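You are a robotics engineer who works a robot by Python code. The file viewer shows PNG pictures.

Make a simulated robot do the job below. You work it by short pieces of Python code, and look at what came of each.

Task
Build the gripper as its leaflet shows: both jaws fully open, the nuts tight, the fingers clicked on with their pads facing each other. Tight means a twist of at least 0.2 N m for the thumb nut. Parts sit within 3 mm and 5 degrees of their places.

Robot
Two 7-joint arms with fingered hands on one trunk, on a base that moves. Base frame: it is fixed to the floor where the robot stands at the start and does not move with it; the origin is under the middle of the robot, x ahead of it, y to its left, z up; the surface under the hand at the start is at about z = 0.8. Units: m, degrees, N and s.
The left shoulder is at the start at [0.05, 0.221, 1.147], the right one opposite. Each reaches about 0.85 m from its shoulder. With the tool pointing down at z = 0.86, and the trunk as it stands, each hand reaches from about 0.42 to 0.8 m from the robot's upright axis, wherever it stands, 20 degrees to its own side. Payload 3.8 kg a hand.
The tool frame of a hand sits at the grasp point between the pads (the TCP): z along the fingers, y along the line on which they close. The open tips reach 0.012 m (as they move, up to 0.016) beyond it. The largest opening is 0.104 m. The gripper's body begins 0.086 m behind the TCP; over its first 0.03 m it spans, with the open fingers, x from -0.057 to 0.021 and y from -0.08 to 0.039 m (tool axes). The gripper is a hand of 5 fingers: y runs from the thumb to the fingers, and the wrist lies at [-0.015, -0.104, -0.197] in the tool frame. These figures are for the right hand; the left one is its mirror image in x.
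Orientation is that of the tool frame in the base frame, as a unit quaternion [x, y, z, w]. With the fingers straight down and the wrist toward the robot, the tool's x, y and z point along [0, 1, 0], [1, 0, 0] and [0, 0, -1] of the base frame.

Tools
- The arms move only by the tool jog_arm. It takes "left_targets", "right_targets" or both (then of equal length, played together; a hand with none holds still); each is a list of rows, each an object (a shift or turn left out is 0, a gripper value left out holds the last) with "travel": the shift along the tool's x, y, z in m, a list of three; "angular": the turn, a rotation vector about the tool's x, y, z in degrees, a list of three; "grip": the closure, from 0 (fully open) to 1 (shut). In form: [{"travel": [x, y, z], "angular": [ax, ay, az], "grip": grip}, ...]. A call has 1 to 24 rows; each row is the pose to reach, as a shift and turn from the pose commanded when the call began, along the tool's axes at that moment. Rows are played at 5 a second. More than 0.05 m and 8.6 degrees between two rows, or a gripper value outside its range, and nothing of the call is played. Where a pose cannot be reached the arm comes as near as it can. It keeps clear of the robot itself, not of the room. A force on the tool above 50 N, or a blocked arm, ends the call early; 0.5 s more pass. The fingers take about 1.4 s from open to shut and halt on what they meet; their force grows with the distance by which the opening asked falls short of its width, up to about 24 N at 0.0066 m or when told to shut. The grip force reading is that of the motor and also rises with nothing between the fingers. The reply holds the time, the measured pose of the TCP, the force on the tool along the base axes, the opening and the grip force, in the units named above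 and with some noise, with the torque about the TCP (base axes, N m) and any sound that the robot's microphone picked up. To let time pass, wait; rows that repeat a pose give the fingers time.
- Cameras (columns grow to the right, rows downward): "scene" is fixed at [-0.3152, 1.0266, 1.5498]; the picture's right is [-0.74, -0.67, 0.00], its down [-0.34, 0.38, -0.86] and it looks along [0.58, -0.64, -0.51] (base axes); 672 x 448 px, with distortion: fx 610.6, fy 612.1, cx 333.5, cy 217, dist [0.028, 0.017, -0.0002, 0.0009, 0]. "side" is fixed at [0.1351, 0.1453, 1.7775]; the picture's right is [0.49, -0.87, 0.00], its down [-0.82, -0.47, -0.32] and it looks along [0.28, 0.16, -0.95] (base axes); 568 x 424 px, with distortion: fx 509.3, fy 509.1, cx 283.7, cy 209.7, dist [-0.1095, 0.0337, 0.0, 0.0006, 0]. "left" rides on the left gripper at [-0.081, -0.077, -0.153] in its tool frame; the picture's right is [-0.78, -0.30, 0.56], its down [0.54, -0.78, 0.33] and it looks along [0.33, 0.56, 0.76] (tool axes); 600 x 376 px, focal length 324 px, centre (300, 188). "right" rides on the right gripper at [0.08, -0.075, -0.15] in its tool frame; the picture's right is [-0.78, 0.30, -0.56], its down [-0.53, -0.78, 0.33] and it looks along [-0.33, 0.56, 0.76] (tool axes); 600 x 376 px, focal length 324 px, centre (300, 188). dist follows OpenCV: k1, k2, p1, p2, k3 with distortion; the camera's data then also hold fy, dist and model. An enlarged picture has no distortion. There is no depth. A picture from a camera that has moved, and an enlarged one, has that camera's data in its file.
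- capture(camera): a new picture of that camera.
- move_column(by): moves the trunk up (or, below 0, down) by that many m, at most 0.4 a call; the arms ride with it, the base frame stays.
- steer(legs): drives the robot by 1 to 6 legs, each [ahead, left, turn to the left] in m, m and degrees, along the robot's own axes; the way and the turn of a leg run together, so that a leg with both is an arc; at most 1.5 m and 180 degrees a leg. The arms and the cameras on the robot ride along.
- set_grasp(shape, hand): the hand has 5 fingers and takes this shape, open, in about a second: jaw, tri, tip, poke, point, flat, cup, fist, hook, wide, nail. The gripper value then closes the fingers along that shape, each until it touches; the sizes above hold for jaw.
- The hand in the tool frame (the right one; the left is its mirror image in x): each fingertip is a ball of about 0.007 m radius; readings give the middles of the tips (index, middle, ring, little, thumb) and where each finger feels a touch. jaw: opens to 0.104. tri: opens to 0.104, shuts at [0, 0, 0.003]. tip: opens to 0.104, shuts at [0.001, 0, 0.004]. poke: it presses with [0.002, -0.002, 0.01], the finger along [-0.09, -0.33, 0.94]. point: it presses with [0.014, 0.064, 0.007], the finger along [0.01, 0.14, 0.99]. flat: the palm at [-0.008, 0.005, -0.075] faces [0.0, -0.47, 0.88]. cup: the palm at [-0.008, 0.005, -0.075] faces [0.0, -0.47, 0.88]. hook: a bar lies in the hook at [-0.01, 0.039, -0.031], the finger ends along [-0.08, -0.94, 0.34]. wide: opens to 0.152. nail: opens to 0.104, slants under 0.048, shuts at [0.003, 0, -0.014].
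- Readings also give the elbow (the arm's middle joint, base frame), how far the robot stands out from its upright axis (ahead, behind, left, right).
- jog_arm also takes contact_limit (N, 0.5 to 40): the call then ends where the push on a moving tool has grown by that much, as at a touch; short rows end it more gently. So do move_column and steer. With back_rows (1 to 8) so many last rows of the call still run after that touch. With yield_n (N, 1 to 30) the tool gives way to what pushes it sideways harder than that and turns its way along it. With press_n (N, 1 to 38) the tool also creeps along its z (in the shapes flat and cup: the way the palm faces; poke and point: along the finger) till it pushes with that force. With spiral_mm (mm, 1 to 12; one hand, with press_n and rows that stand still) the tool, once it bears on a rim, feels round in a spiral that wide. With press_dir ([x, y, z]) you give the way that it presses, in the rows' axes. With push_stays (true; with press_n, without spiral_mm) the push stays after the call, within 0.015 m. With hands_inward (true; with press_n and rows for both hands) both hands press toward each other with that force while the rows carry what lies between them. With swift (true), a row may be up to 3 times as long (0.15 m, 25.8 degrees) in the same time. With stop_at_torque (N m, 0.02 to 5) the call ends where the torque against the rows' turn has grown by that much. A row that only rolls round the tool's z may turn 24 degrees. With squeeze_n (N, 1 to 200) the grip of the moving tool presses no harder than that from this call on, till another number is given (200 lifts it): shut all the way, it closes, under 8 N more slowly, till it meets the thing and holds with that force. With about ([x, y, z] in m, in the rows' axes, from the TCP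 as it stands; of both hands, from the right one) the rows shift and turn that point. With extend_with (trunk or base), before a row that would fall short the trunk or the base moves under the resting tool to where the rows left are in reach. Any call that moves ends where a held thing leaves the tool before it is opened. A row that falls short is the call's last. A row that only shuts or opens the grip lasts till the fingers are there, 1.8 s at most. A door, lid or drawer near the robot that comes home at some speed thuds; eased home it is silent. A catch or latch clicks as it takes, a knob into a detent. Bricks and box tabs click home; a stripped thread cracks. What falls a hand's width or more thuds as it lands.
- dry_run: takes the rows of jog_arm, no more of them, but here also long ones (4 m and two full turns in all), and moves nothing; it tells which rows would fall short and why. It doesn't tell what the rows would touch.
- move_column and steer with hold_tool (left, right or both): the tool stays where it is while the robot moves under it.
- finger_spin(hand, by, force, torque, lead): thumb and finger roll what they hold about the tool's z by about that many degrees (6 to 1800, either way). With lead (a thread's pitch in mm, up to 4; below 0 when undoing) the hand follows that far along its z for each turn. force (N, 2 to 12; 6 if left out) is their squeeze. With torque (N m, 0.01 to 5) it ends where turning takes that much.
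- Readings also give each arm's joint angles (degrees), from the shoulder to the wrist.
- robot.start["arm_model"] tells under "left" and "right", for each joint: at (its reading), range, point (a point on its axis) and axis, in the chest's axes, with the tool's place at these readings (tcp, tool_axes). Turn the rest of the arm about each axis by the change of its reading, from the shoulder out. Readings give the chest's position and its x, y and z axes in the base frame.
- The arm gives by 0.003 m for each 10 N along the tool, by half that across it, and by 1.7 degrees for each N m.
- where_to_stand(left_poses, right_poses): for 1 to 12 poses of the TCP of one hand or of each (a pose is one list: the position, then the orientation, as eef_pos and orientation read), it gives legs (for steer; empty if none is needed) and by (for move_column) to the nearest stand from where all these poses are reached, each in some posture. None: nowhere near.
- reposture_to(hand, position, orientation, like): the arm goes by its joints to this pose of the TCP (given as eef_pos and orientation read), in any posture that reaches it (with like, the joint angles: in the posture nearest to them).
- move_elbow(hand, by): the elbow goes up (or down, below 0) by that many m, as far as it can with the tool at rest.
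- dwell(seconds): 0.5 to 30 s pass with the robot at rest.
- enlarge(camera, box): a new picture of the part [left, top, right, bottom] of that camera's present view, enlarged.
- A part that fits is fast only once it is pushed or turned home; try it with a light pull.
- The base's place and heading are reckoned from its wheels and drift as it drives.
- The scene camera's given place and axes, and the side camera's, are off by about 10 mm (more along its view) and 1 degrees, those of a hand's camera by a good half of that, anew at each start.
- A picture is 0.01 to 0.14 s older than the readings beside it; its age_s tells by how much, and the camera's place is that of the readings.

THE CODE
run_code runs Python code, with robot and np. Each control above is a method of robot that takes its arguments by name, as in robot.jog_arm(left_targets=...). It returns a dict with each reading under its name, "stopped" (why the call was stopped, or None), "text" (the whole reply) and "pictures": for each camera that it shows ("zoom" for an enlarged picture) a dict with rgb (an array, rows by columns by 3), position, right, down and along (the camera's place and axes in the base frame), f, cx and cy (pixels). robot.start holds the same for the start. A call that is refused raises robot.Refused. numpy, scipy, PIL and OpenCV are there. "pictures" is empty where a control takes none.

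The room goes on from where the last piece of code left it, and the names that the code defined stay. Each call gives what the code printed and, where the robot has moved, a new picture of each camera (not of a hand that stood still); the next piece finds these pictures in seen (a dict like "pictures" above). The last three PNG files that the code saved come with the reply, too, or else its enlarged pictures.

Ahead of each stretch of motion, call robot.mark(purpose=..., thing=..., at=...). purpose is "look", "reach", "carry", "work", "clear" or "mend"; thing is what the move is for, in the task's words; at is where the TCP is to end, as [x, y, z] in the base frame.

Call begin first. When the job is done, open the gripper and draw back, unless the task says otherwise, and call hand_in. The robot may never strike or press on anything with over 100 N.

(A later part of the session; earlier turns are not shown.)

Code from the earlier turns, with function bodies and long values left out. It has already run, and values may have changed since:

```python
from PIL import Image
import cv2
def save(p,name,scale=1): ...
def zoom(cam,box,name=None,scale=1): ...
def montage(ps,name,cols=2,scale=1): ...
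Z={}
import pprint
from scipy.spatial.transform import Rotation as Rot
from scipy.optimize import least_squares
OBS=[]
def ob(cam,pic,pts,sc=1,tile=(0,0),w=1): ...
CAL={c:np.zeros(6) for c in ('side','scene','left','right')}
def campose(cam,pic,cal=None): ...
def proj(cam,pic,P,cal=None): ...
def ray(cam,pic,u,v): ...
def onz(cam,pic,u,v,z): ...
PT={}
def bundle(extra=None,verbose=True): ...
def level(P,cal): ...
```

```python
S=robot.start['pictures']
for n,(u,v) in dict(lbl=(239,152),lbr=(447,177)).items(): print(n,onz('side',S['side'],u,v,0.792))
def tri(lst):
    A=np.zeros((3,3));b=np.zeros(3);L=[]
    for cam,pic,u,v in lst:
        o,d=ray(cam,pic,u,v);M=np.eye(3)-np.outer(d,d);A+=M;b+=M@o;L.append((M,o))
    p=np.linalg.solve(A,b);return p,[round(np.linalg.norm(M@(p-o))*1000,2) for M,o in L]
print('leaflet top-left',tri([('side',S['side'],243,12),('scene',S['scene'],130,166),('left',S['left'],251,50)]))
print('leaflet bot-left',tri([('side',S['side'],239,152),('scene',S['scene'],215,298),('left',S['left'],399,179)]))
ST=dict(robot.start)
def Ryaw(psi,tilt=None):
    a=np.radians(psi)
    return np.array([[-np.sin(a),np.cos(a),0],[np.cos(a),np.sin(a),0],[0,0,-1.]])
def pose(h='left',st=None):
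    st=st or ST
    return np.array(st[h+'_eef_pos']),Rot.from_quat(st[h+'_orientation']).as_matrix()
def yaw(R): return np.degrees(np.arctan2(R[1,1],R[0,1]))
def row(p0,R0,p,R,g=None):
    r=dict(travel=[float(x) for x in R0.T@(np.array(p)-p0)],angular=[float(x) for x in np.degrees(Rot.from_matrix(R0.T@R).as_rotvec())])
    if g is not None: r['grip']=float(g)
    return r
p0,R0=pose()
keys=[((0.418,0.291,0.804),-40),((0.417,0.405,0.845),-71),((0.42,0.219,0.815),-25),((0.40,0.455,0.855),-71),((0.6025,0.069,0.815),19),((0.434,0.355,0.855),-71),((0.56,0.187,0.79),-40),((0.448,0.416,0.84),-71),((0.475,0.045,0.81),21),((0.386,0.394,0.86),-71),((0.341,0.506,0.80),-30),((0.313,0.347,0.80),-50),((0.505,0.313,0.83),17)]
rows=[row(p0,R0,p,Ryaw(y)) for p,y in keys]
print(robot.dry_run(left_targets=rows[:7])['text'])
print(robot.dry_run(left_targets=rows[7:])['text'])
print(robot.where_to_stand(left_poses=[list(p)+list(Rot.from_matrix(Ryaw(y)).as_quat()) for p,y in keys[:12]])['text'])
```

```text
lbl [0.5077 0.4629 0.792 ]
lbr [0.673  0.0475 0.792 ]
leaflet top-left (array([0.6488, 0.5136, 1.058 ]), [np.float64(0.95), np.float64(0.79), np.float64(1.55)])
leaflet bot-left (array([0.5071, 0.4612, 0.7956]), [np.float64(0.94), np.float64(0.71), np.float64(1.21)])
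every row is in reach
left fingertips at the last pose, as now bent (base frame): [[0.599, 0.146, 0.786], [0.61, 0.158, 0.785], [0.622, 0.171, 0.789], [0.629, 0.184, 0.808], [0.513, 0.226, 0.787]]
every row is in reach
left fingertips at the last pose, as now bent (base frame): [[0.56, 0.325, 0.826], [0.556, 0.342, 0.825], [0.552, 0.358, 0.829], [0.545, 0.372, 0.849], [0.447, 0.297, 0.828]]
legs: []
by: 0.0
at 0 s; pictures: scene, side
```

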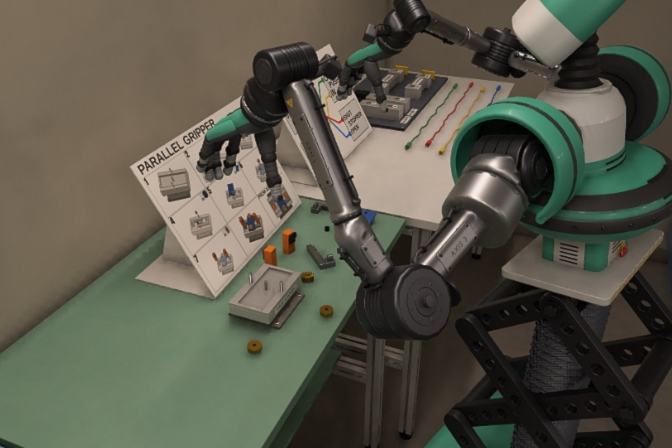

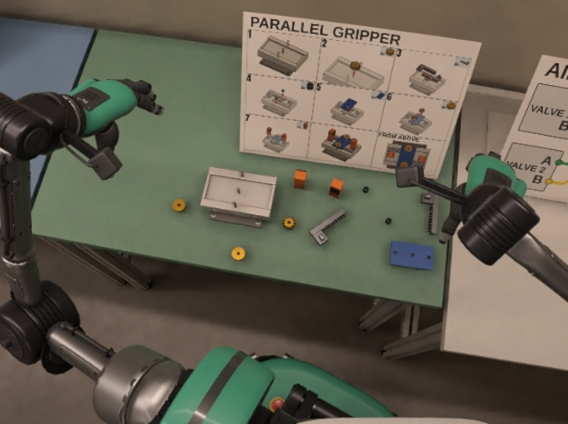

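```python
def mp(k,u,v,sc,tile):
    pic=Z[k];h,w=pic['rgb'].shape[:2];cam=dict(s='side',c='scene',l='left',r='right')[k[0]]
    return (cam,pic,u/sc-tile[0]*w,v/sc-tile[1]*h)
C=(PT['sF']+PT['sN'])/2; ev=PT['sF']-PT['sN'];ev[2]=0;ev/=np.linalg.norm(ev); eu=np.array([ev[1],-ev[0],0])
print(C,np.degrees(np.arctan2(ev[1],ev[0])))
def H(p): return np.array([(p-C)@eu,(p-C)@ev,p[2]])*1000
for n in ('hFL','hFR','hNR','hNL','sF','sC','sN'): print(n,H(PT[n]))
print('pin base',H(tri([mp('sH',370,253,1.3,(0,0)),mp('cH',335,220,1.15,(0,0)),mp('lH',359,239,1.3,(0,0))])[0]))
print('stud base',H(tri([mp('sH',340,364,1.3,(0,0)),mp('cH',433,231,1.15,(0,0)),mp('lH',437,288,1.3,(0,0))])[0]))
for n,a in dict(innerFR=mp('sH',655,192,1.3,(0,0)),innerFR2=mp('sH',633,191,1.3,(0,0)),innerNR=mp('sH',597,382,1.3,(0,0)),innerFL=mp('sH',149,109,1.3,(0,0)),innerNL=mp('sH',101,296,1.3,(0,0))).items(): print(n,H(onz(*a,0.836)))
for n in ('r1a','r1b','r1c','r1d','r1e','r1p'):
    a=PT['r1a']-PT['r1c'];a[2]=0;a/=np.linalg.norm(a);b=np.array([a[1],-a[0],0]);d=PT[n]-PT['r1c'];print(n,np.array([d@a,d@b,d[2]])*1000)
print(np.degrees(np.arctan2(a[1],a[0])))
print('rack bottom',tri([mp('sR',352,946,1.3,(0,1)),mp('cF',1362,350,1.15,(1,0))]))
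print('finger bottom',tri([mp('sF',1194,299,1.3,(1,0)),mp('rF',258,344,1.3,(0,0)),mp('cF',1083,246,1.15,(1,0))]))
a=[zoom('scene',[290,236,346,273]),zoom('scene',[255,255,311,292]),zoom('side',[305,215,352,250]),zoom('right',[185,192,230,222])]
montage(a,'m1.png',2,1.15); Z['c1'],Z['c2'],Z['s1'],Z['r1']=a
```

```text
[0.417  0.4051 0.8594] 18.881739655567724
hFL [-69.1039  41.8365 836.0382]
hFR [ 69.0448  41.7078 836.0982]
hNR [ 69.0078 -42.0472 836.2266]
hNL [-68.9899 -42.7286 836.0669]
sF [  0.      33.0403 859.3412]
sC [ -0.1306   0.1474 850.4794]
sN [  0.     -33.0403 859.4056]
pin base [ -0.2158  -0.1485 830.8783]
stud base [ -0.1353 -33.0437 836.7075]
innerFR [ 69.3533  27.0216 836.    ]
innerFR2 [ 63.7429  26.2929 836.    ]
innerNR [ 64.3485 -26.4117 836.    ]
innerFL [-63.6647  26.5878 836.    ]
innerNL [-64.1448 -25.9787 836.    ]
r1a [83.6253  0.     -0.0441]
r1b [83.359  10.7656  0.0143]
r1c [0. 0. 0.]
r1d [-0.2963 34.3939  0.1416]
r1e [18.8246 34.6367  0.0877]
r1p [ 9.0655 25.5228 12.9409]
-25.064405498333098
rack bottom (array([0.4077, 0.2142, 0.7907]), [np.float64(0.05), np.float64(0.05)])
finger bottom (array([0.5168, 0.2288, 0.7892]), [np.float64(0.98), np.float64(0.63), np.float64(0.38)])
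at 0 s; pictures: m1.png
```

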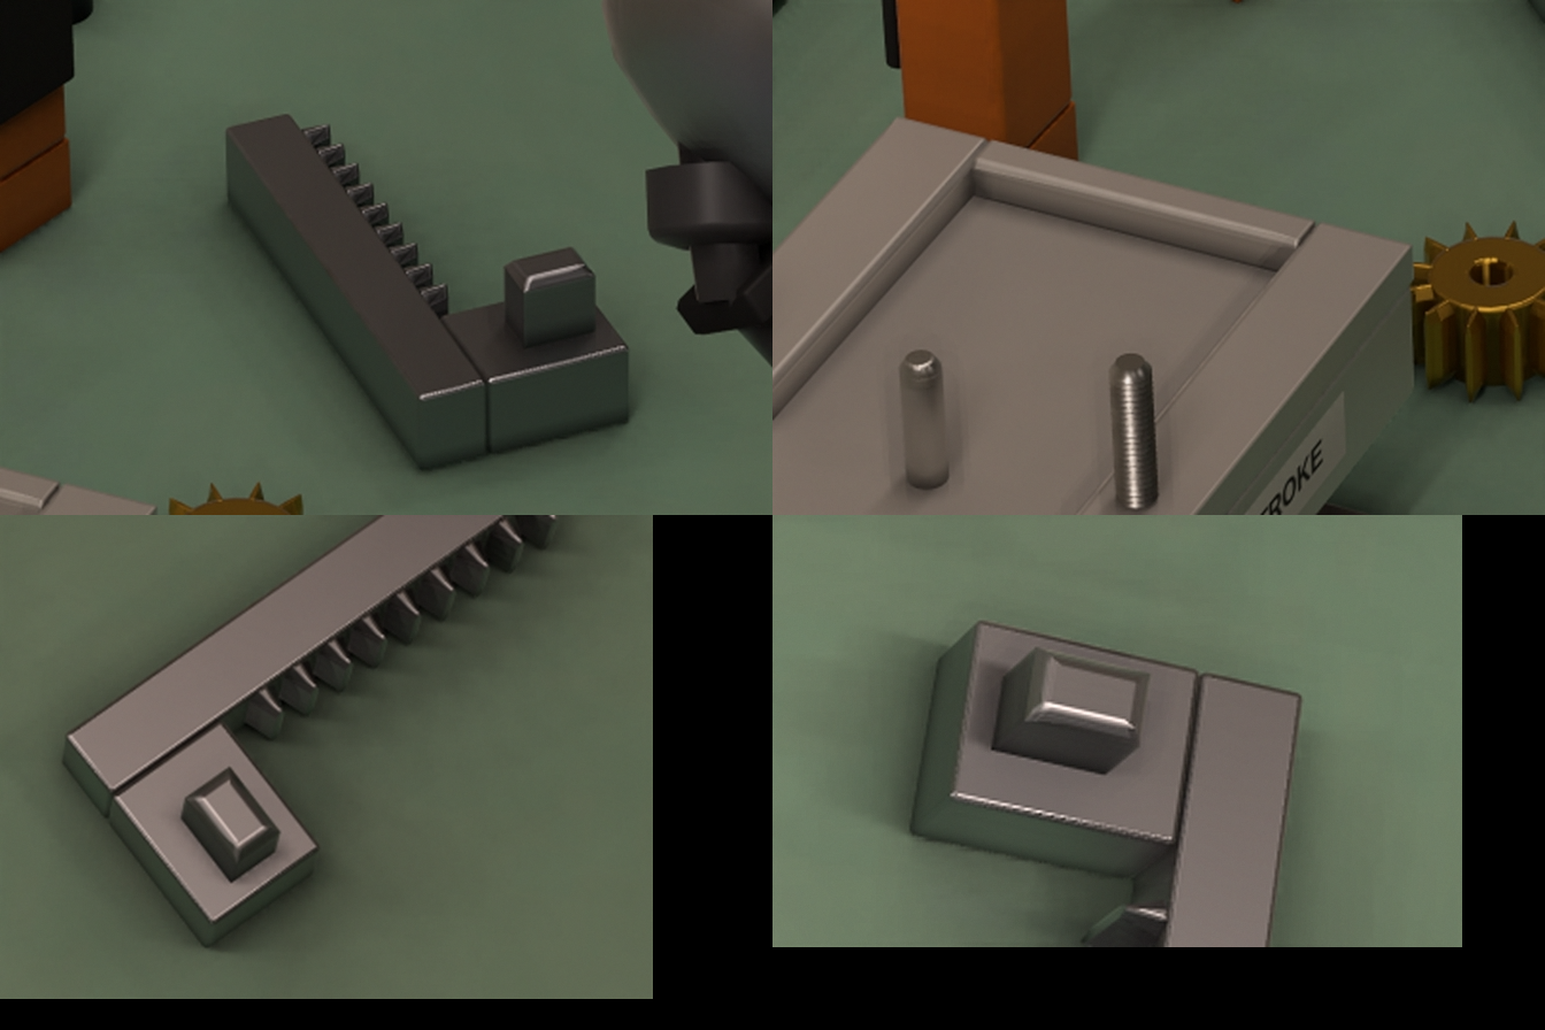

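```python
def upd(r,show=True,h='left'):
    global ST
    ST={**ST,**{k:v for k,v in r.items()}}
    if show:
        p,R=pose(h)
        print('t',r.get('time_s'),'stop:',r.get('stopped'),'| p',p,'yaw %.1f'%yaw(R),'tilt',R[:2,2],'| F',r.get(h+'_wrist_force'),'T',r.get(h+'_torque'),'| w',r.get(h+'_width'),'g',r.get(h+'_grip_force'))
        known=('time_s','left_','right_','trunk travel','robot x','stands out','chest ')
        for l in r['text'].split('\n'):
            if not l.startswith(known) or 'touch' in l: print('   >',l)
    return r
robot.mark(purpose='reach',thing='pinion',at=[0.418,0.291,0.804])
r=upd(robot.set_grasp(shape='tip',hand='left'))
print(r['text'])
```

```text
t 0.9 stop: None | p [0.3244 0.5002 1.1369] yaw 0.0 tilt [ 0.0014 -0.0014] | F [0.2, 0.3, -0.7] T [0.02, -0.01, -0.03] | w 0.1035 g 0.0
time_s: 0.9
left_eef_pos: [0.3244, 0.5002, 1.1369]
left_orientation: [0.707, 0.707, 0.0, 0.001]
left_wrist_force: [0.2, 0.3, -0.7]
left_torque: [0.02, -0.01, -0.03]
left_width: 0.1035
left_grip_force: 0.0
left_shape: tip
left_fingertips: [[0.0, 0.0584, 0.0034], [0.0096, -0.0039, -0.0423], [0.0243, -0.0083, -0.0511], [0.0362, -0.0105, -0.0566], [-0.0003, -0.0591, 0.002]]
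left_joint angles: [-7.3, 67.2, 70.7, 114.2, 83.6, -110.0, 2.7]
left_elbow: [0.0353, 0.5004, 1.0615]
right_eef_pos: [0.4781, 0.0488, 1.107]
right_orientation: [0.707, 0.707, 0.0, 0.0]
right_wrist_force: [0.2, 0.6, -0.2]
right_torque: [-0.02, 0.01, -0.01]
right_width: 0.1037
right_grip_force: 0.1
right_shape: jaw
right_fingertips: [[0.0055, 0.0577, 0.0029], [-0.0107, 0.0598, 0.004], [-0.0283, 0.0593, 0.0001], [-0.0428, 0.0563, -0.0191], [0.0002, -0.0593, 0.0019]]
right_joint angles: [100.6, 14.1, -66.5, 101.2, -121.7, 107.8, -105.0]
right_elbow: [0.3396, -0.2647, 1.1735]
trunk travel left (down, up): [-0.225, 0.231]
robot x, y, heading: [0.0019, -0.0009, 0.1]
stands out: [0.554, 0.316, 0.563, 0.329]
chest position: [0.0111, -0.0005, 1.1527]
chest axes: [[0.99, 0.0, -0.141], [0.0, 1.0, -0.0001], [0.141, 0.0001, 0.99]]
at 1 s; pictures: scene, side
```

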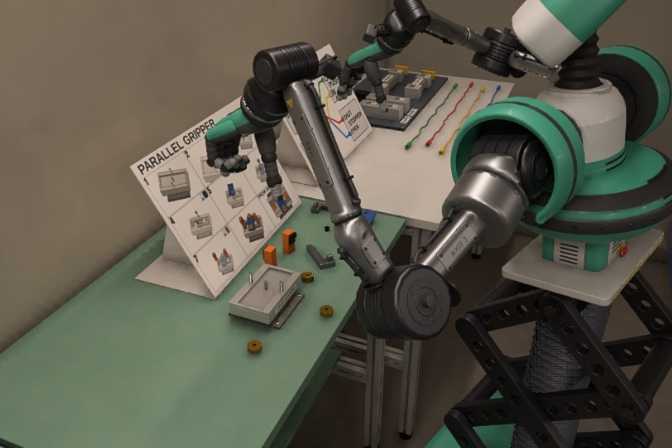

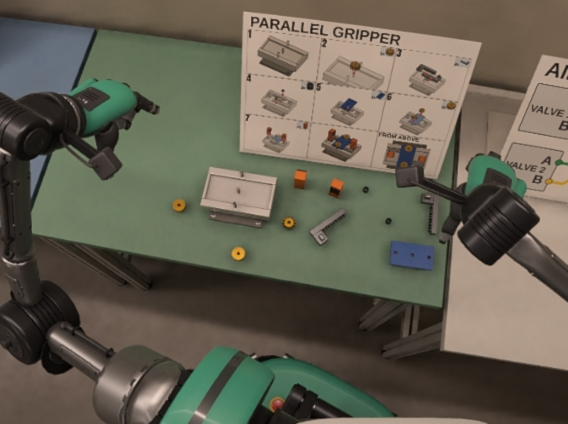

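```python
from PIL import ImageDraw
def zoomat(cam,P,size,ref=None):
    """enlarged picture round point P, about size m wide"""
    ref=ref or robot.capture(camera=cam)['pictures'][cam]
    uv=proj(cam,ref,P); d=abs((np.array(P)-ref['position'])@ref['along']); h,w=ref['rgb'].shape[:2]
    bw=max(size/d*ref['f'],w/8); bh=bw*h/w
    l=np.clip(uv[0]-bw/2,0,max(0,w-bw));t=np.clip(uv[1]-bh/2,0,max(0,h-bh))
    return robot.enlarge(camera=cam,box=[int(l),int(t),int(min(w,l+bw+1)),int(min(h,t+bh+1))])['pictures']['zoom']
def ortho(cam,pic,cen,ang,wmm,hmm,ppm=10,grid=10,gain=1.0,marks=()):
    """plan view on plane z=cen[2]; picture right = direction ang (deg), up = ang+90"""
    a=np.radians(ang);e1=np.array([np.cos(a),np.sin(a),0]);e2=np.array([-np.sin(a),np.cos(a),0])
    W,Hh=int(wmm*ppm),int(hmm*ppm)
    xs=((np.arange(W)+.5)-W/2)/ppm/1000;ys=-((np.arange(Hh)+.5)-Hh/2)/ppm/1000
    X,Y=np.meshgrid(xs,ys);P=np.array(cen)+X[...,None]*e1+Y[...,None]*e2
    uv=proj(cam,pic,P.reshape(-1,3)).reshape(Hh,W,2).astype(np.float32)-0.5
    im=cv2.remap(pic['rgb'],uv[...,0],uv[...,1],cv2.INTER_CUBIC)
    im=np.clip(255*(im/255.)**(1/gain),0,255).astype(np.uint8)
    I=Image.fromarray(im);D=ImageDraw.Draw(I,'RGBA')
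    if grid:
        for g in range(-int(wmm/2//grid)*grid,int(wmm/2)+1,grid):
            x=W/2+g*ppm-.5;D.line([x,0,x,Hh],fill=(0,255,255,130 if g==0 else 60));D.text((x+2,2),str(g),fill=(255,255,0,255))
        for g in range(-int(hmm/2//grid)*grid,int(hmm/2)+1,grid):
            y=Hh/2-g*ppm-.5;D.line([0,y,W,y],fill=(0,255,255,130 if g==0 else 60));D.text((2,y+2),str(g),fill=(255,255,0,255))
    for m in marks:
        if len(m)==3: x,y,r=m;D.ellipse([W/2+(x-r)*ppm-.5,Hh/2-(y+r)*ppm-.5,W/2+(x+r)*ppm-.5,Hh/2-(y-r)*ppm-.5],outline=(255,0,0,255))
        else: x,y,x2,y2=m;D.rectangle([W/2+x*ppm-.5,Hh/2-y2*ppm-.5,W/2+x2*ppm-.5,Hh/2-y*ppm-.5],outline=(255,0,0,255))
    return np.array(I)
o1=ortho('side',zoomat('side',PT['pin'],0.1),PT['pin'],0,40,40,14,5)
o2=ortho('left',zoomat('left',PT['pin'],0.1),PT['pin'],0,40,40,14,5)
montage([o1,o2],'m1.png')
a=np.radians(-25.06);cr=PT['r1c']+0.04*np.array([np.cos(a),np.sin(a),0])+0.02*np.array([np.sin(a),-np.cos(a),0])
o1=ortho('side',Z['sR'],cr,-25.06,100,50,14,5,1.4)
a2=np.arctan2(*(PT['r2a']-onz(*mp('rR2',575,576,1.3,(0,1)),0.8034))[[1,0]]);PT['r2c']=onz(*mp('rR2',575,576,1.3,(0,1)),0.8034);print(np.degrees(a2),PT['r2c'])
cr=PT['r2c']+0.04*np.array([np.cos(a2),np.sin(a2),0])+0.02*np.array([np.sin(a2),-np.cos(a2),0])
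o2=ortho('right',Z['rR2'],cr,np.degrees(a2),100,50,14,5,1.4)
montage([o1,o2],'m2.png',1)
save(robot.capture(camera='left')['pictures']['left'],'m3.png',1.6)
```

```text
-160.41860377680263 [0.6209 0.0478 0.8034]
at 1 s; pictures: m1.png, m2.png, m3.png
```

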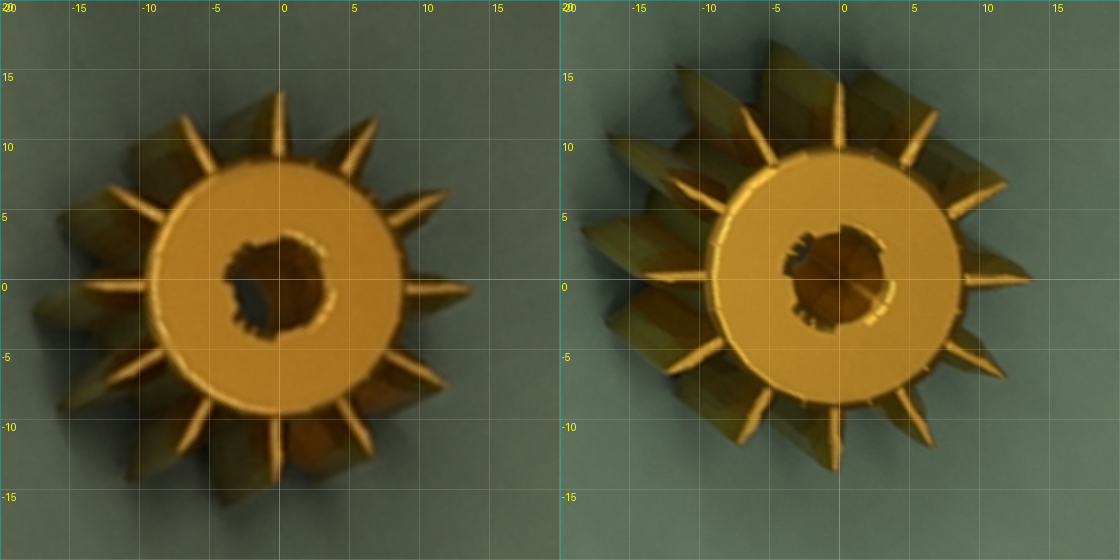

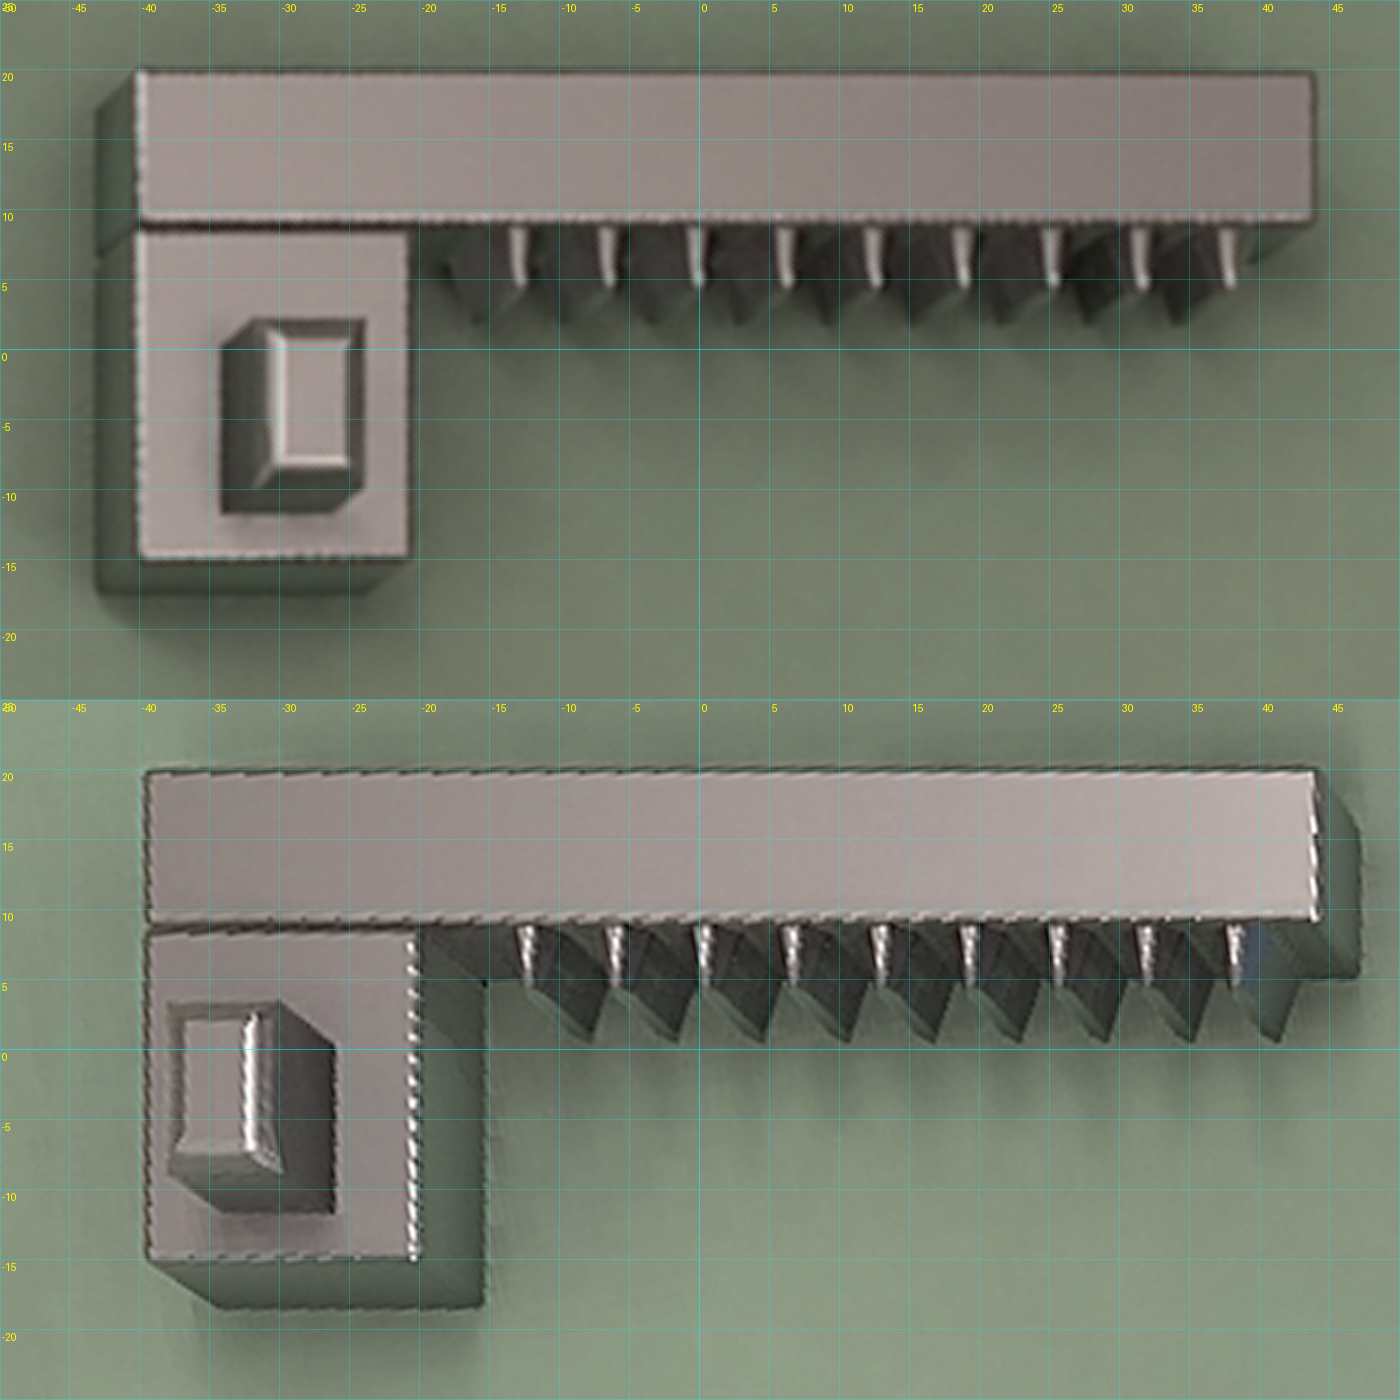

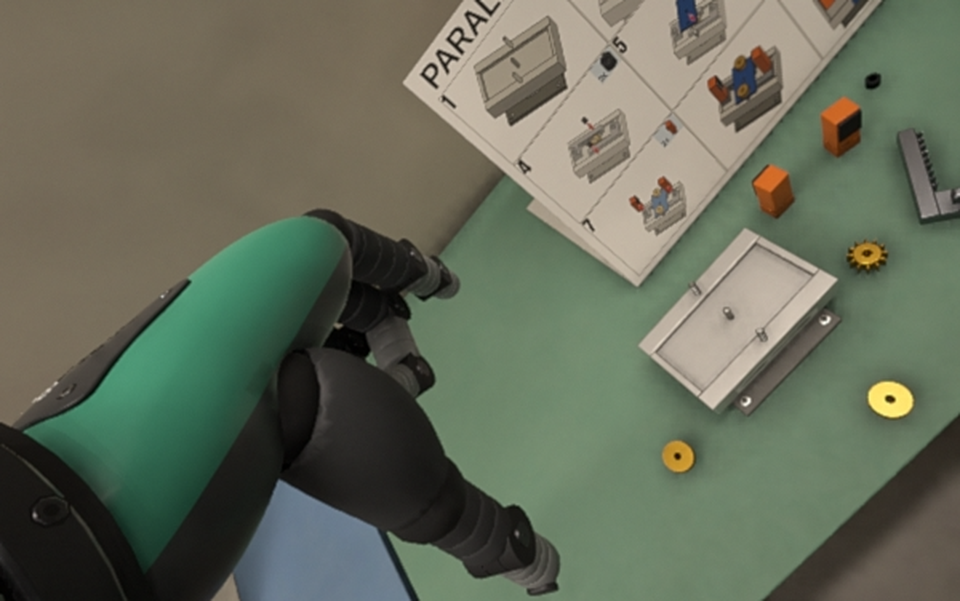

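```python
from scipy.interpolate import PchipInterpolator
from scipy.spatial.transform import Slerp
GR={'left':0.0,'right':0.0}
def plan(wps,h='left',v=0.04,w=7.5,g=None,gspan=(0,1),n=None,start=None):
    """wps: list of (pos, yaw or R). smooth rows from the measured pose"""
    p0,R0=start or pose(h)
    P=[p0]+[np.array(p,float) for p,_ in wps]
    Rs=[R0]+[Ryaw(y) if np.isscalar(y) else y for _,y in wps]
    rv=np.array([Rot.from_matrix(R0.T@R).as_rotvec() for R in Rs])
    for i in range(1,len(rv)): pass
    d=[max(np.linalg.norm(P[i+1]-P[i])/v,np.degrees(np.linalg.norm(rv[i+1]-rv[i]))/w,1e-3) for i in range(len(P)-1)]
    s=np.concatenate([[0],np.cumsum(d)]);f=PchipInterpolator(s,np.hstack([P,rv]))
    ss=np.linspace(0,s[-1],400);X=f(ss)
    cost=np.maximum(np.linalg.norm(np.diff(X[:,:3],axis=0),axis=1)/v,np.degrees(np.linalg.norm(np.diff(X[:,3:],axis=0),axis=1))/w)
    L=np.concatenate([[0],np.cumsum(cost)])
    N=n or int(min(24,max(2,np.ceil(L[-1]+1.5))))
    sp=np.minimum(1,np.minimum((np.arange(N)+1)/2.2,(N-np.arange(N))/2.6));fr=np.cumsum(sp)/sp.sum()
    rows=[]
    for k,q in enumerate(fr):
        x=f(np.interp(q*L[-1],L,ss))
        r=dict(travel=[float(a) for a in R0.T@(x[:3]-p0)],angular=[float(a) for a in np.degrees(x[3:])])
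        if g is not None:
            t=np.clip(((k+1)/N-gspan[0])/(gspan[1]-gspan[0]),0,1);r['grip']=float(GR[h]+(g-GR[h])*t)
        rows.append(r)
    return rows
def go(wps,h='left',v=0.04,w=7.5,g=None,gspan=(0,1),n=None,start=None,**kw):
    rows=plan(wps,h,v,w,g,gspan,n,start)
    r=robot.jog_arm(**{h+'_targets':rows},**kw)
    if g is not None: GR[h]=g
    return upd(r,h=h)
def gw(w): return float(np.clip(1-w/0.104,0,1))
robot.mark(purpose='reach',thing='pinion',at=[0.418,0.291,0.803])
r=go([((0.395,0.335,0.96),-12),((0.4179,0.2913,0.86),-15.7)],g=gw(0.044))
print(r['left_fingertips'],r['left_joint angles'])
```

```text
t 3.6 stop: None | p [0.4167 0.2922 0.86  ] yaw -15.5 tilt [-0.0024  0.0032] | F [0.3, 0.2, 0.6] T [0.0, 0.01, -0.01] | w 0.0425 g 0.0
   > left joints allow a turn about the tool's z of: [200.0, -70.0]
[[0.0001, 0.0274, 0.0035], [0.009, -0.0039, -0.0473], [0.0243, -0.0066, -0.0542], [0.0364, -0.0079, -0.0621], [-0.0005, -0.0297, 0.0031]] [-15.7, 66.4, 14.4, 132.6, 54.4, -61.5, 20.3]
at 4 s; pictures: scene, left, side
```

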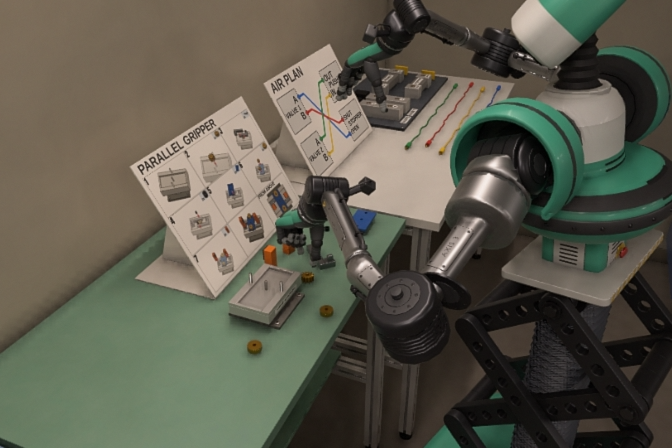

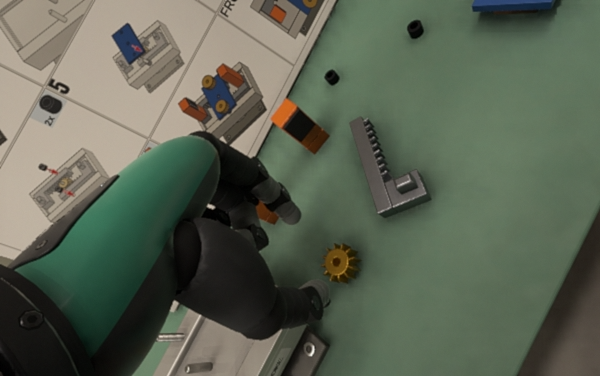

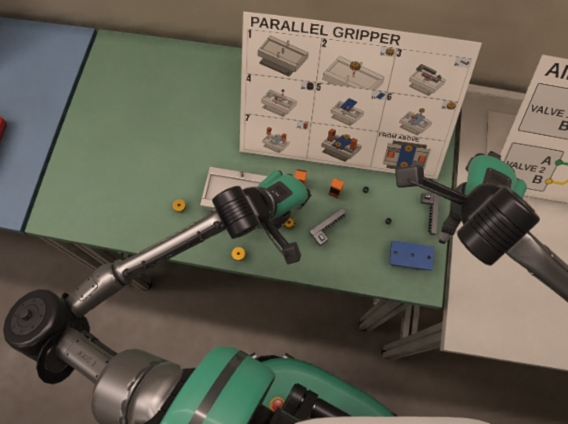

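```python
def tips(h='left',st=None):
    st=st or ST;p,R=pose(h,st);return p+np.array(st[h+'_fingertips'])@R.T
def still(h='left',n=6):
    """mean readings from several captures"""
    rs=[robot.capture(camera=h) for _ in range(n)]
    return rs
r=robot.capture(camera='left');print(r.keys())
def mark_on(cam,pic,P,rad=None,img=None,gain=1):
    I=Image.fromarray(np.clip(255*((pic['rgb'] if img is None else img)/255.)**(1/gain),0,255).astype(np.uint8));D=ImageDraw.Draw(I)
    for i,p in enumerate(np.atleast_2d(P)):
        u,v=proj(cam,pic,p)-.5
        D.line([u-3,v,u+3,v],fill=(255,0,0));D.line([u,v-3,u,v+3],fill=(255,0,0))
        if rad: 
            rr=rad/abs((p-pic['position'])@pic['along'])*pic['f'];D.ellipse([u-rr,v-rr,u+rr,v+rr],outline=(0,255,255))
    return np.array(I)
T=tips()[[0,4]]
Z['l2a']=zoom('left',[250,190,430,310]);Z['l2b']=zoom('left',[260,90,450,225]);Z['l2c']=zoom('left',[150,290,340,376]);Z['l2d']=zoom('left',[310,0,560,100])
allP=np.array(list(PT.values()))
montage([mark_on('left',Z['l2a'],T,0.007,gain=1.5)]+[mark_on('left',Z[k],allP,gain=1.3) for k in('l2b','l2c','l2d')],'m1.png',2,1.3)
Z['c2a']=zoomat('scene',T.mean(0)+[0,0,0.0],0.16);Z['c2b']=zoomat('scene',PT['cH2'],0.16)
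montage([mark_on('scene',Z['c2a'],T,0.007,gain=1.6),mark_on('scene',Z['c2b'],allP,gain=1.3)],'m2.png',2,1.15)
ST2=dict(ST)
```

```text
dict_keys(['stopped', 'text', 'taken', 'pictures'])
at 4 s; pictures: m1.png, m2.png
```

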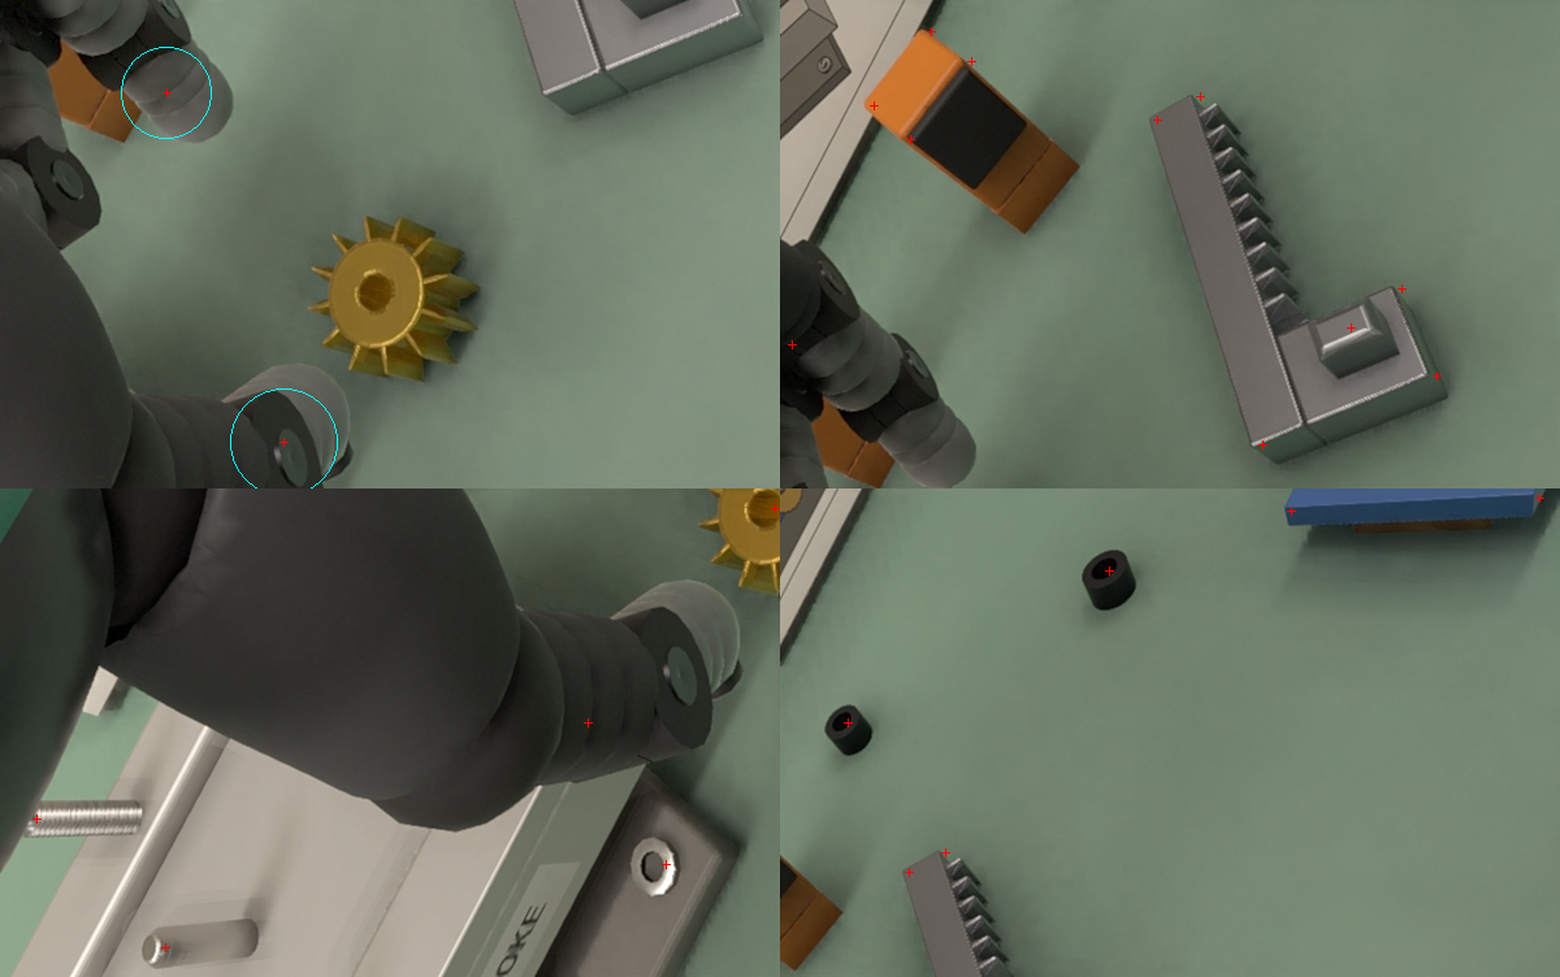

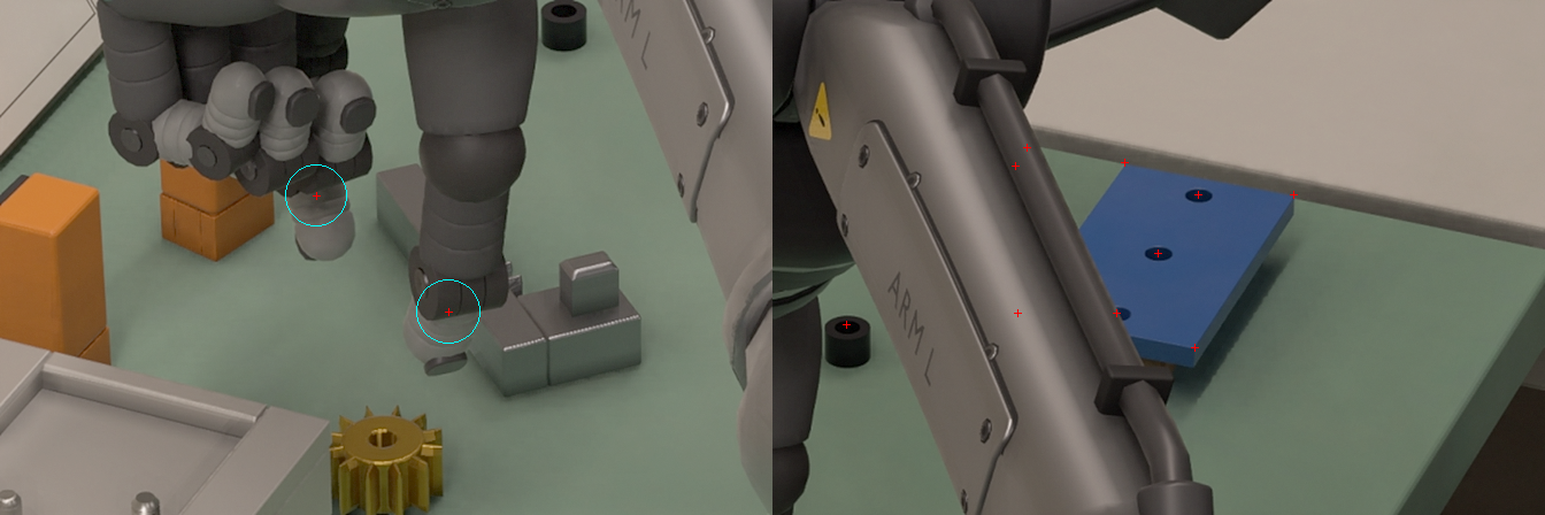

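```python
ob('left',Z['l2a'],dict(pin=(373,292),r1c=(543,93)),1.3)
ob('left',Z['l2b'],dict(r1a=(1150,118),r1b=(1192,95),r1c=(1252,444),r1d=(1427,374),r1e=(1393,287),r1p=(1343,327)),1.3,(1,0))
ob('left',Z['l2c'],dict(sC=(153,949),scR=(654,867)),1.3,(0,1))
ob('left',Z['l2d'],dict(sp1=(844,721),sp2=(1104,569),cD=(1285,509)),1.3,(1,1))
ob('scene',Z['c2b'],dict(cB=(1125,163),cC=(1294,195),cD=(1194,348),cH3=(1199,196),cH2=(1159,254),sp2=(847,326)),1.15,(1,0))
KN=[] # known points: cam,pic,u,v,P,sigma
KN+=[('scene',Z['c2a'],325/1.15,230/1.15,T[0],0.0007),('scene',Z['c2a'],437/1.15,334/1.15,T[1],0.001),('left',Z['l2a'],190/1.3,99/1.3,T[0],0.0005),('left',Z['l2a'],297/1.3,417/1.3,T[1],0.001)]
def extra(P,cal):
    r=level(P,cal)
    for cam,pic,u,v,Q,s in KN:
        r+=list((proj(cam,pic,Q,cal)-[u,v])/pic['f']*np.linalg.norm(Q-pic['position'])/s)
    return r
bundle(extra)
print(np.array(extra(PT,CAL))[-2*len(KN):])
for n in ('pin','sF','sC','sN','hFL','hNR','r1p','r1c','r2p','sp1','cH2','n1','n2'): print(n,PT[n])
```

```text
rms mm 4.033455587478521
  big ('side', 'hNL', array([-0.0034,  0.9549]))
  big ('side', 'f1a', array([ 0.7944, -0.3089]))
  big ('side', 'f1d', array([ 0.4704, -0.5848]))
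  big ('left', 'hNL', array([-1.9359, -0.2239]))
  big ('left', 'f2d', array([0.2918, 0.7184]))
  big ('right', 'cD', array([-0.6487, -0.4792]))
  big ('scene', 'f1b', array([-0.7716,  0.0109]))
  big ('scene', 'r1b', array([-0.5906, -0.3899]))
  big ('left', 'sp1', array([-0.4039,  0.662 ]))
  big ('left', 'cD', array([65.6139, -2.104 ]))
side [-3.0617 -3.5369 -6.0181] [0.7115 0.1376 0.1558]
scene [ 4.9161 -1.9331  4.7558] [ 0.4795 -0.1403  0.1534]
left [  0.8518  -1.4612 -11.01  ] [ 0.1648 -0.3709 -0.1636]
right [  0.3268  -3.2191 -16.8376] [ 0.2253  0.1047 -0.3955]
[-3.4777 -0.5783  1.9154  2.5289  0.1126 -1.592   1.1543  1.644 ]
pin [0.4157 0.2925 0.8152]
sF [0.4453 0.4162 0.8698]
sC [0.4142 0.4057 0.861 ]
sN [0.3832 0.3948 0.8698]
hFL [0.4312 0.484  0.8467]
hNR [0.3972 0.3271 0.8468]
r1p [0.4177 0.2202 0.8265]
r1c [0.4202 0.2472 0.8139]
r2p [0.5999 0.0724 0.827 ]
sp1 [0.5577 0.1892 0.8095]
cH2 [0.4737 0.0478 0.8174]
n1 [0.3388 0.5057 0.8141]
n2 [0.311  0.3479 0.814 ]
at 4 s; pictures: none, as the robot has not moved
```

```python
OBS[:]=[(o[0],o[1],o[2],o[3],'cA',o[5]) if (o[1] is Z['l2d'] and o[4]=='cD') else o for o in OBS]
OBS[:]=[o for o in OBS if not(o[0]=='left' and o[4]=='hNL')]
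bundle(extra)
print(np.array(extra(PT,CAL))[-2*len(KN):])
for n in ('pin','sF','sC','sN','hFL','hNR','r1p','r1c','r2p','sp1','cH2','n1','n2'): print(n,PT[n])
Z['s2a']=zoomat('side',T.mean(0),0.16)
montage([mark_on('left',Z['l2a'],T,0.007,gain=1.5),mark_on('scene',Z['c2a'],T,0.007,gain=1.6),mark_on('side',Z['s2a'],T,0.007,gain=1.6)],'m2.png',2,1.15)
```

```text
rms mm 0.20040833464348523
  big ('side', 'f1a', array([ 0.7559, -0.3035]))
  big ('side', 'f1d', array([ 0.4387, -0.5674]))
  big ('left', 'f2d', array([0.2873, 0.7091]))
  big ('scene', 'f1b', array([-0.7132, -0.0206]))
  big ('scene', 'r1b', array([-0.7063, -0.354 ]))
side [-3.8839 -5.5499 -5.1544] [0.6213 0.2132 0.2436]
scene [-0.2565 -1.049   4.4581] [0.5025 0.0589 0.041 ]
left [ 0.8147 -1.3222 -8.9954] [ 0.2422 -0.2967 -0.161 ]
right [  1.2089  -3.3355 -15.9263] [ 0.1691  0.0282 -0.2971]
[-2.5145 -1.3268  2.6913  2.0415 -0.4797 -1.0131  1.07    2.4382]
pin [0.4166 0.2925 0.8141]
sF [0.4465 0.4162 0.8685]
sC [0.4155 0.4057 0.8595]
sN [0.3843 0.3949 0.8685]
hFL [0.4325 0.4841 0.8453]
hNR [0.3982 0.3271 0.8455]
r1p [0.4184 0.2202 0.8257]
r1c [0.421  0.2472 0.813 ]
r2p [0.6004 0.0719 0.8262]
sp1 [0.5585 0.1889 0.8084]
cH2 [0.474  0.0475 0.817 ]
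n1 [0.3401 0.5058 0.8126]
n2 [0.3122 0.3479 0.8127]
at 4 s; pictures: m2.png
```

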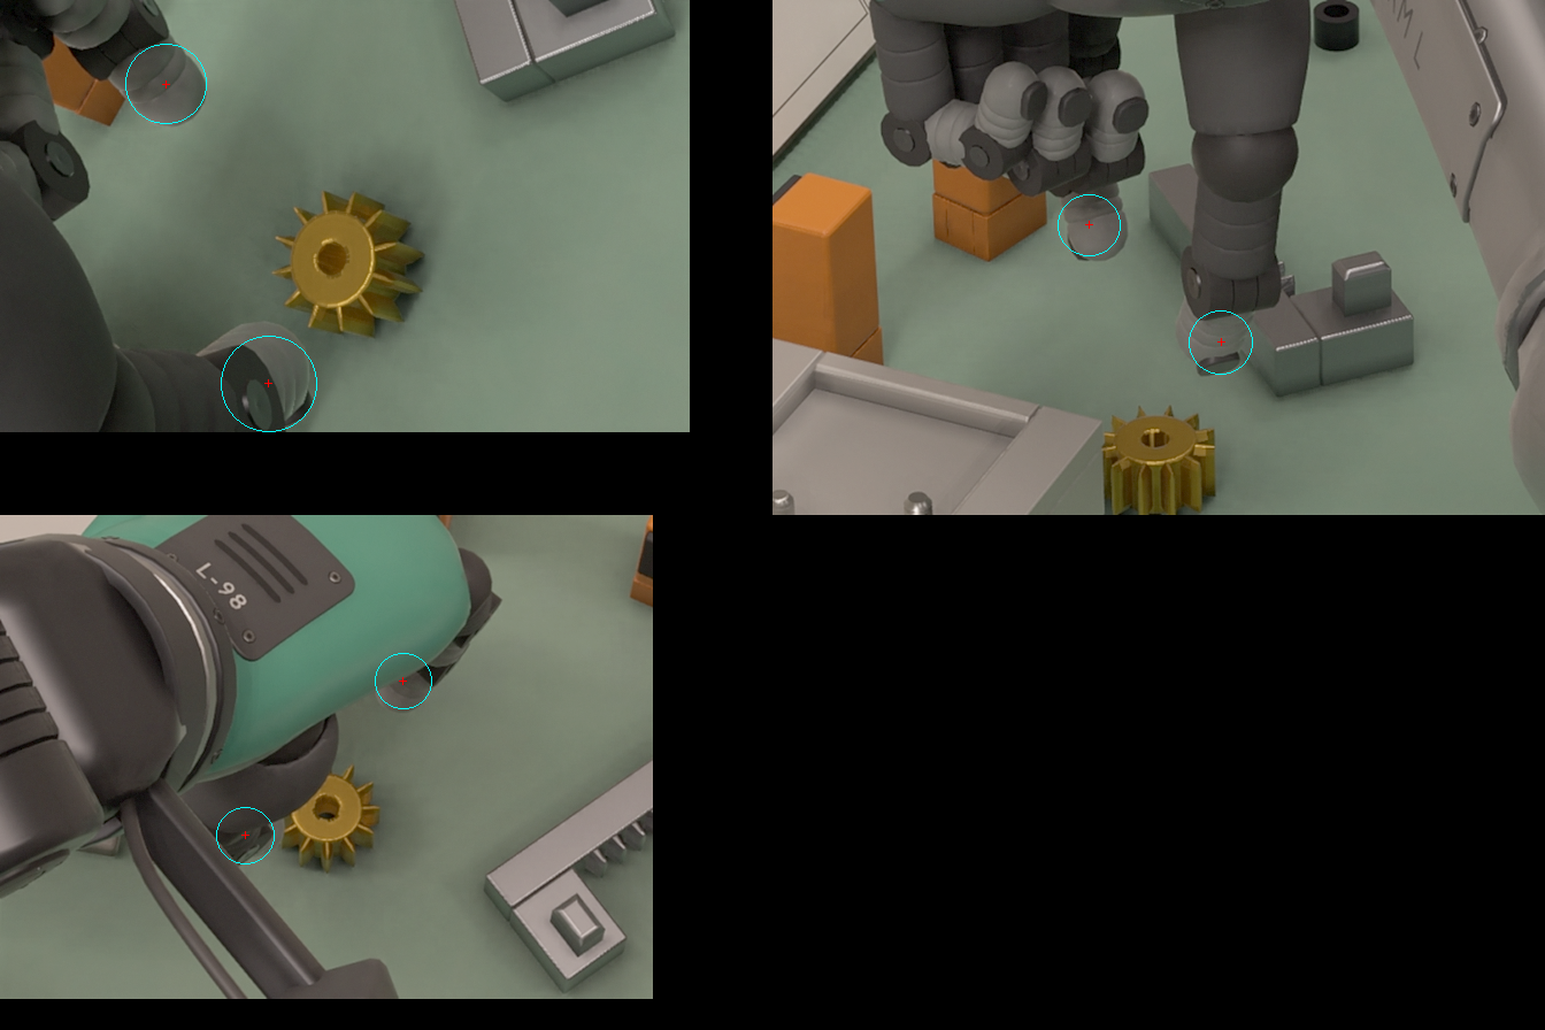

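```python
def camR(pic):
    R=np.stack([pic['right'],pic['down'],pic['along']],1);u,_,vt=np.linalg.svd(R);return u@vt
for pic,st in ((robot.start['pictures']['left'],robot.start),(r0:=ST['pictures']['left'],ST)):
    p,R=pose('left',st);print(R.T@(pic['position']-p),Rot.from_matrix(R.T@camR(pic)).as_rotvec(degrees=True))
print(ST['left_orientation'],ST['pictures']['left']['position'])
for i in range(5):
    pic=robot.capture(camera='left')['pictures']['left'];print(pic['position'],pic['along'])
for k in('l2a','l2b','l2c','l2d'):print(Z[k]['position'])
```

```text
Traceback (most recent call last):
  File "code14", line 4, in <module>
    for pic,st in ((robot.start['pictures']['left'],robot.start),(r0:=ST['pictures']['left'],ST)):
                                                                      ~~~~~~~~~~~~~~^^^^^^^^
KeyError: 'left'
at 4 s; pictures: none, as the robot has not moved
```

```python
print(ST['pictures'].keys())
for pic,st in ((robot.start['pictures']['left'],robot.start),(seen['left'],ST)):
    p,R=pose('left',st);print(R.T@(pic['position']-p),Rot.from_matrix(R.T@camR(pic)).as_rotvec(degrees=True))
print(ST['left_orientation'],seen['left']['position'])
for i in range(5):
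    pic=robot.capture(camera='left')['pictures']['left'];print(pic['position'],pic['along'])
for k in('l2a','l2b','l2c','l2d'):print(Z[k]['position'])
```

```text
dict_keys([])
[-0.0805 -0.0769 -0.1522] [ -38.6394  -38.2146 -143.5805]
[-0.0812 -0.0767 -0.1527] [ -38.7971  -38.5059 -143.4961]
[0.796, 0.605, 0.0, -0.002] [0.3214 0.234  1.0127]
[0.3214 0.234  1.0127] [ 0.6244  0.177  -0.7608]
[0.3214 0.234  1.0127] [ 0.6244  0.177  -0.7608]
[0.3214 0.234  1.0127] [ 0.6244  0.177  -0.7608]
[0.3214 0.234  1.0127] [ 0.6244  0.177  -0.7608]
[0.3214 0.234  1.0127] [ 0.6244  0.177  -0.7608]
[0.3214 0.234  1.0127]
[0.3214 0.234  1.0127]
[0.3214 0.234  1.0127]
[0.3214 0.234  1.0127]
at 4 s; pictures: none, as the robot has not moved
```

```python
CT=np.array([-0.0808,-0.0768,-0.1524])
P=PT['pin'].copy()
robot.mark(purpose='reach',thing='pinion',at=[P[0],P[1],0.812])
r=go([((P[0],P[1],0.835),-15.7),((P[0],P[1],0.8125),-15.7)],v=0.012)
def grip(g,h='left',n=1,**kw):
    r=robot.jog_arm(**{h+'_targets':[dict(grip=float(g))]*n},**kw);GR[h]=g;return upd(r,h=h)
print(r['left_fingertips'])
Z['l3a']=zoom('left',[230,180,380,290]);Z['c3a']=zoomat('scene',P,0.1)
montage([mark_on('left',Z['l3a'],np.vstack([tips()[[0,4]],P]),0.007,gain=1.5),mark_on('scene',Z['c3a'],np.vstack([tips()[[0,4]],P]),0.007,gain=1.6)],'m2.png',2,1.15)
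```

```text
t 5.3 stop: None | p [0.4171 0.2932 0.8125] yaw -15.8 tilt [-0.0004 -0.0028] | F [0.4, -1.0, -0.4] T [-0.02, 0.01, -0.01] | w 0.0435 g 0.1
   > left joints allow a turn about the tool's z of: [200.0, -80.0]
[[0.0001, 0.0297, 0.0042], [0.0091, -0.0042, -0.0476], [0.0243, -0.0066, -0.0542], [0.036, -0.0071, -0.0609], [-0.0004, -0.0307, 0.0028]]
at 5 s; pictures: scene, left, side, m2.png
```

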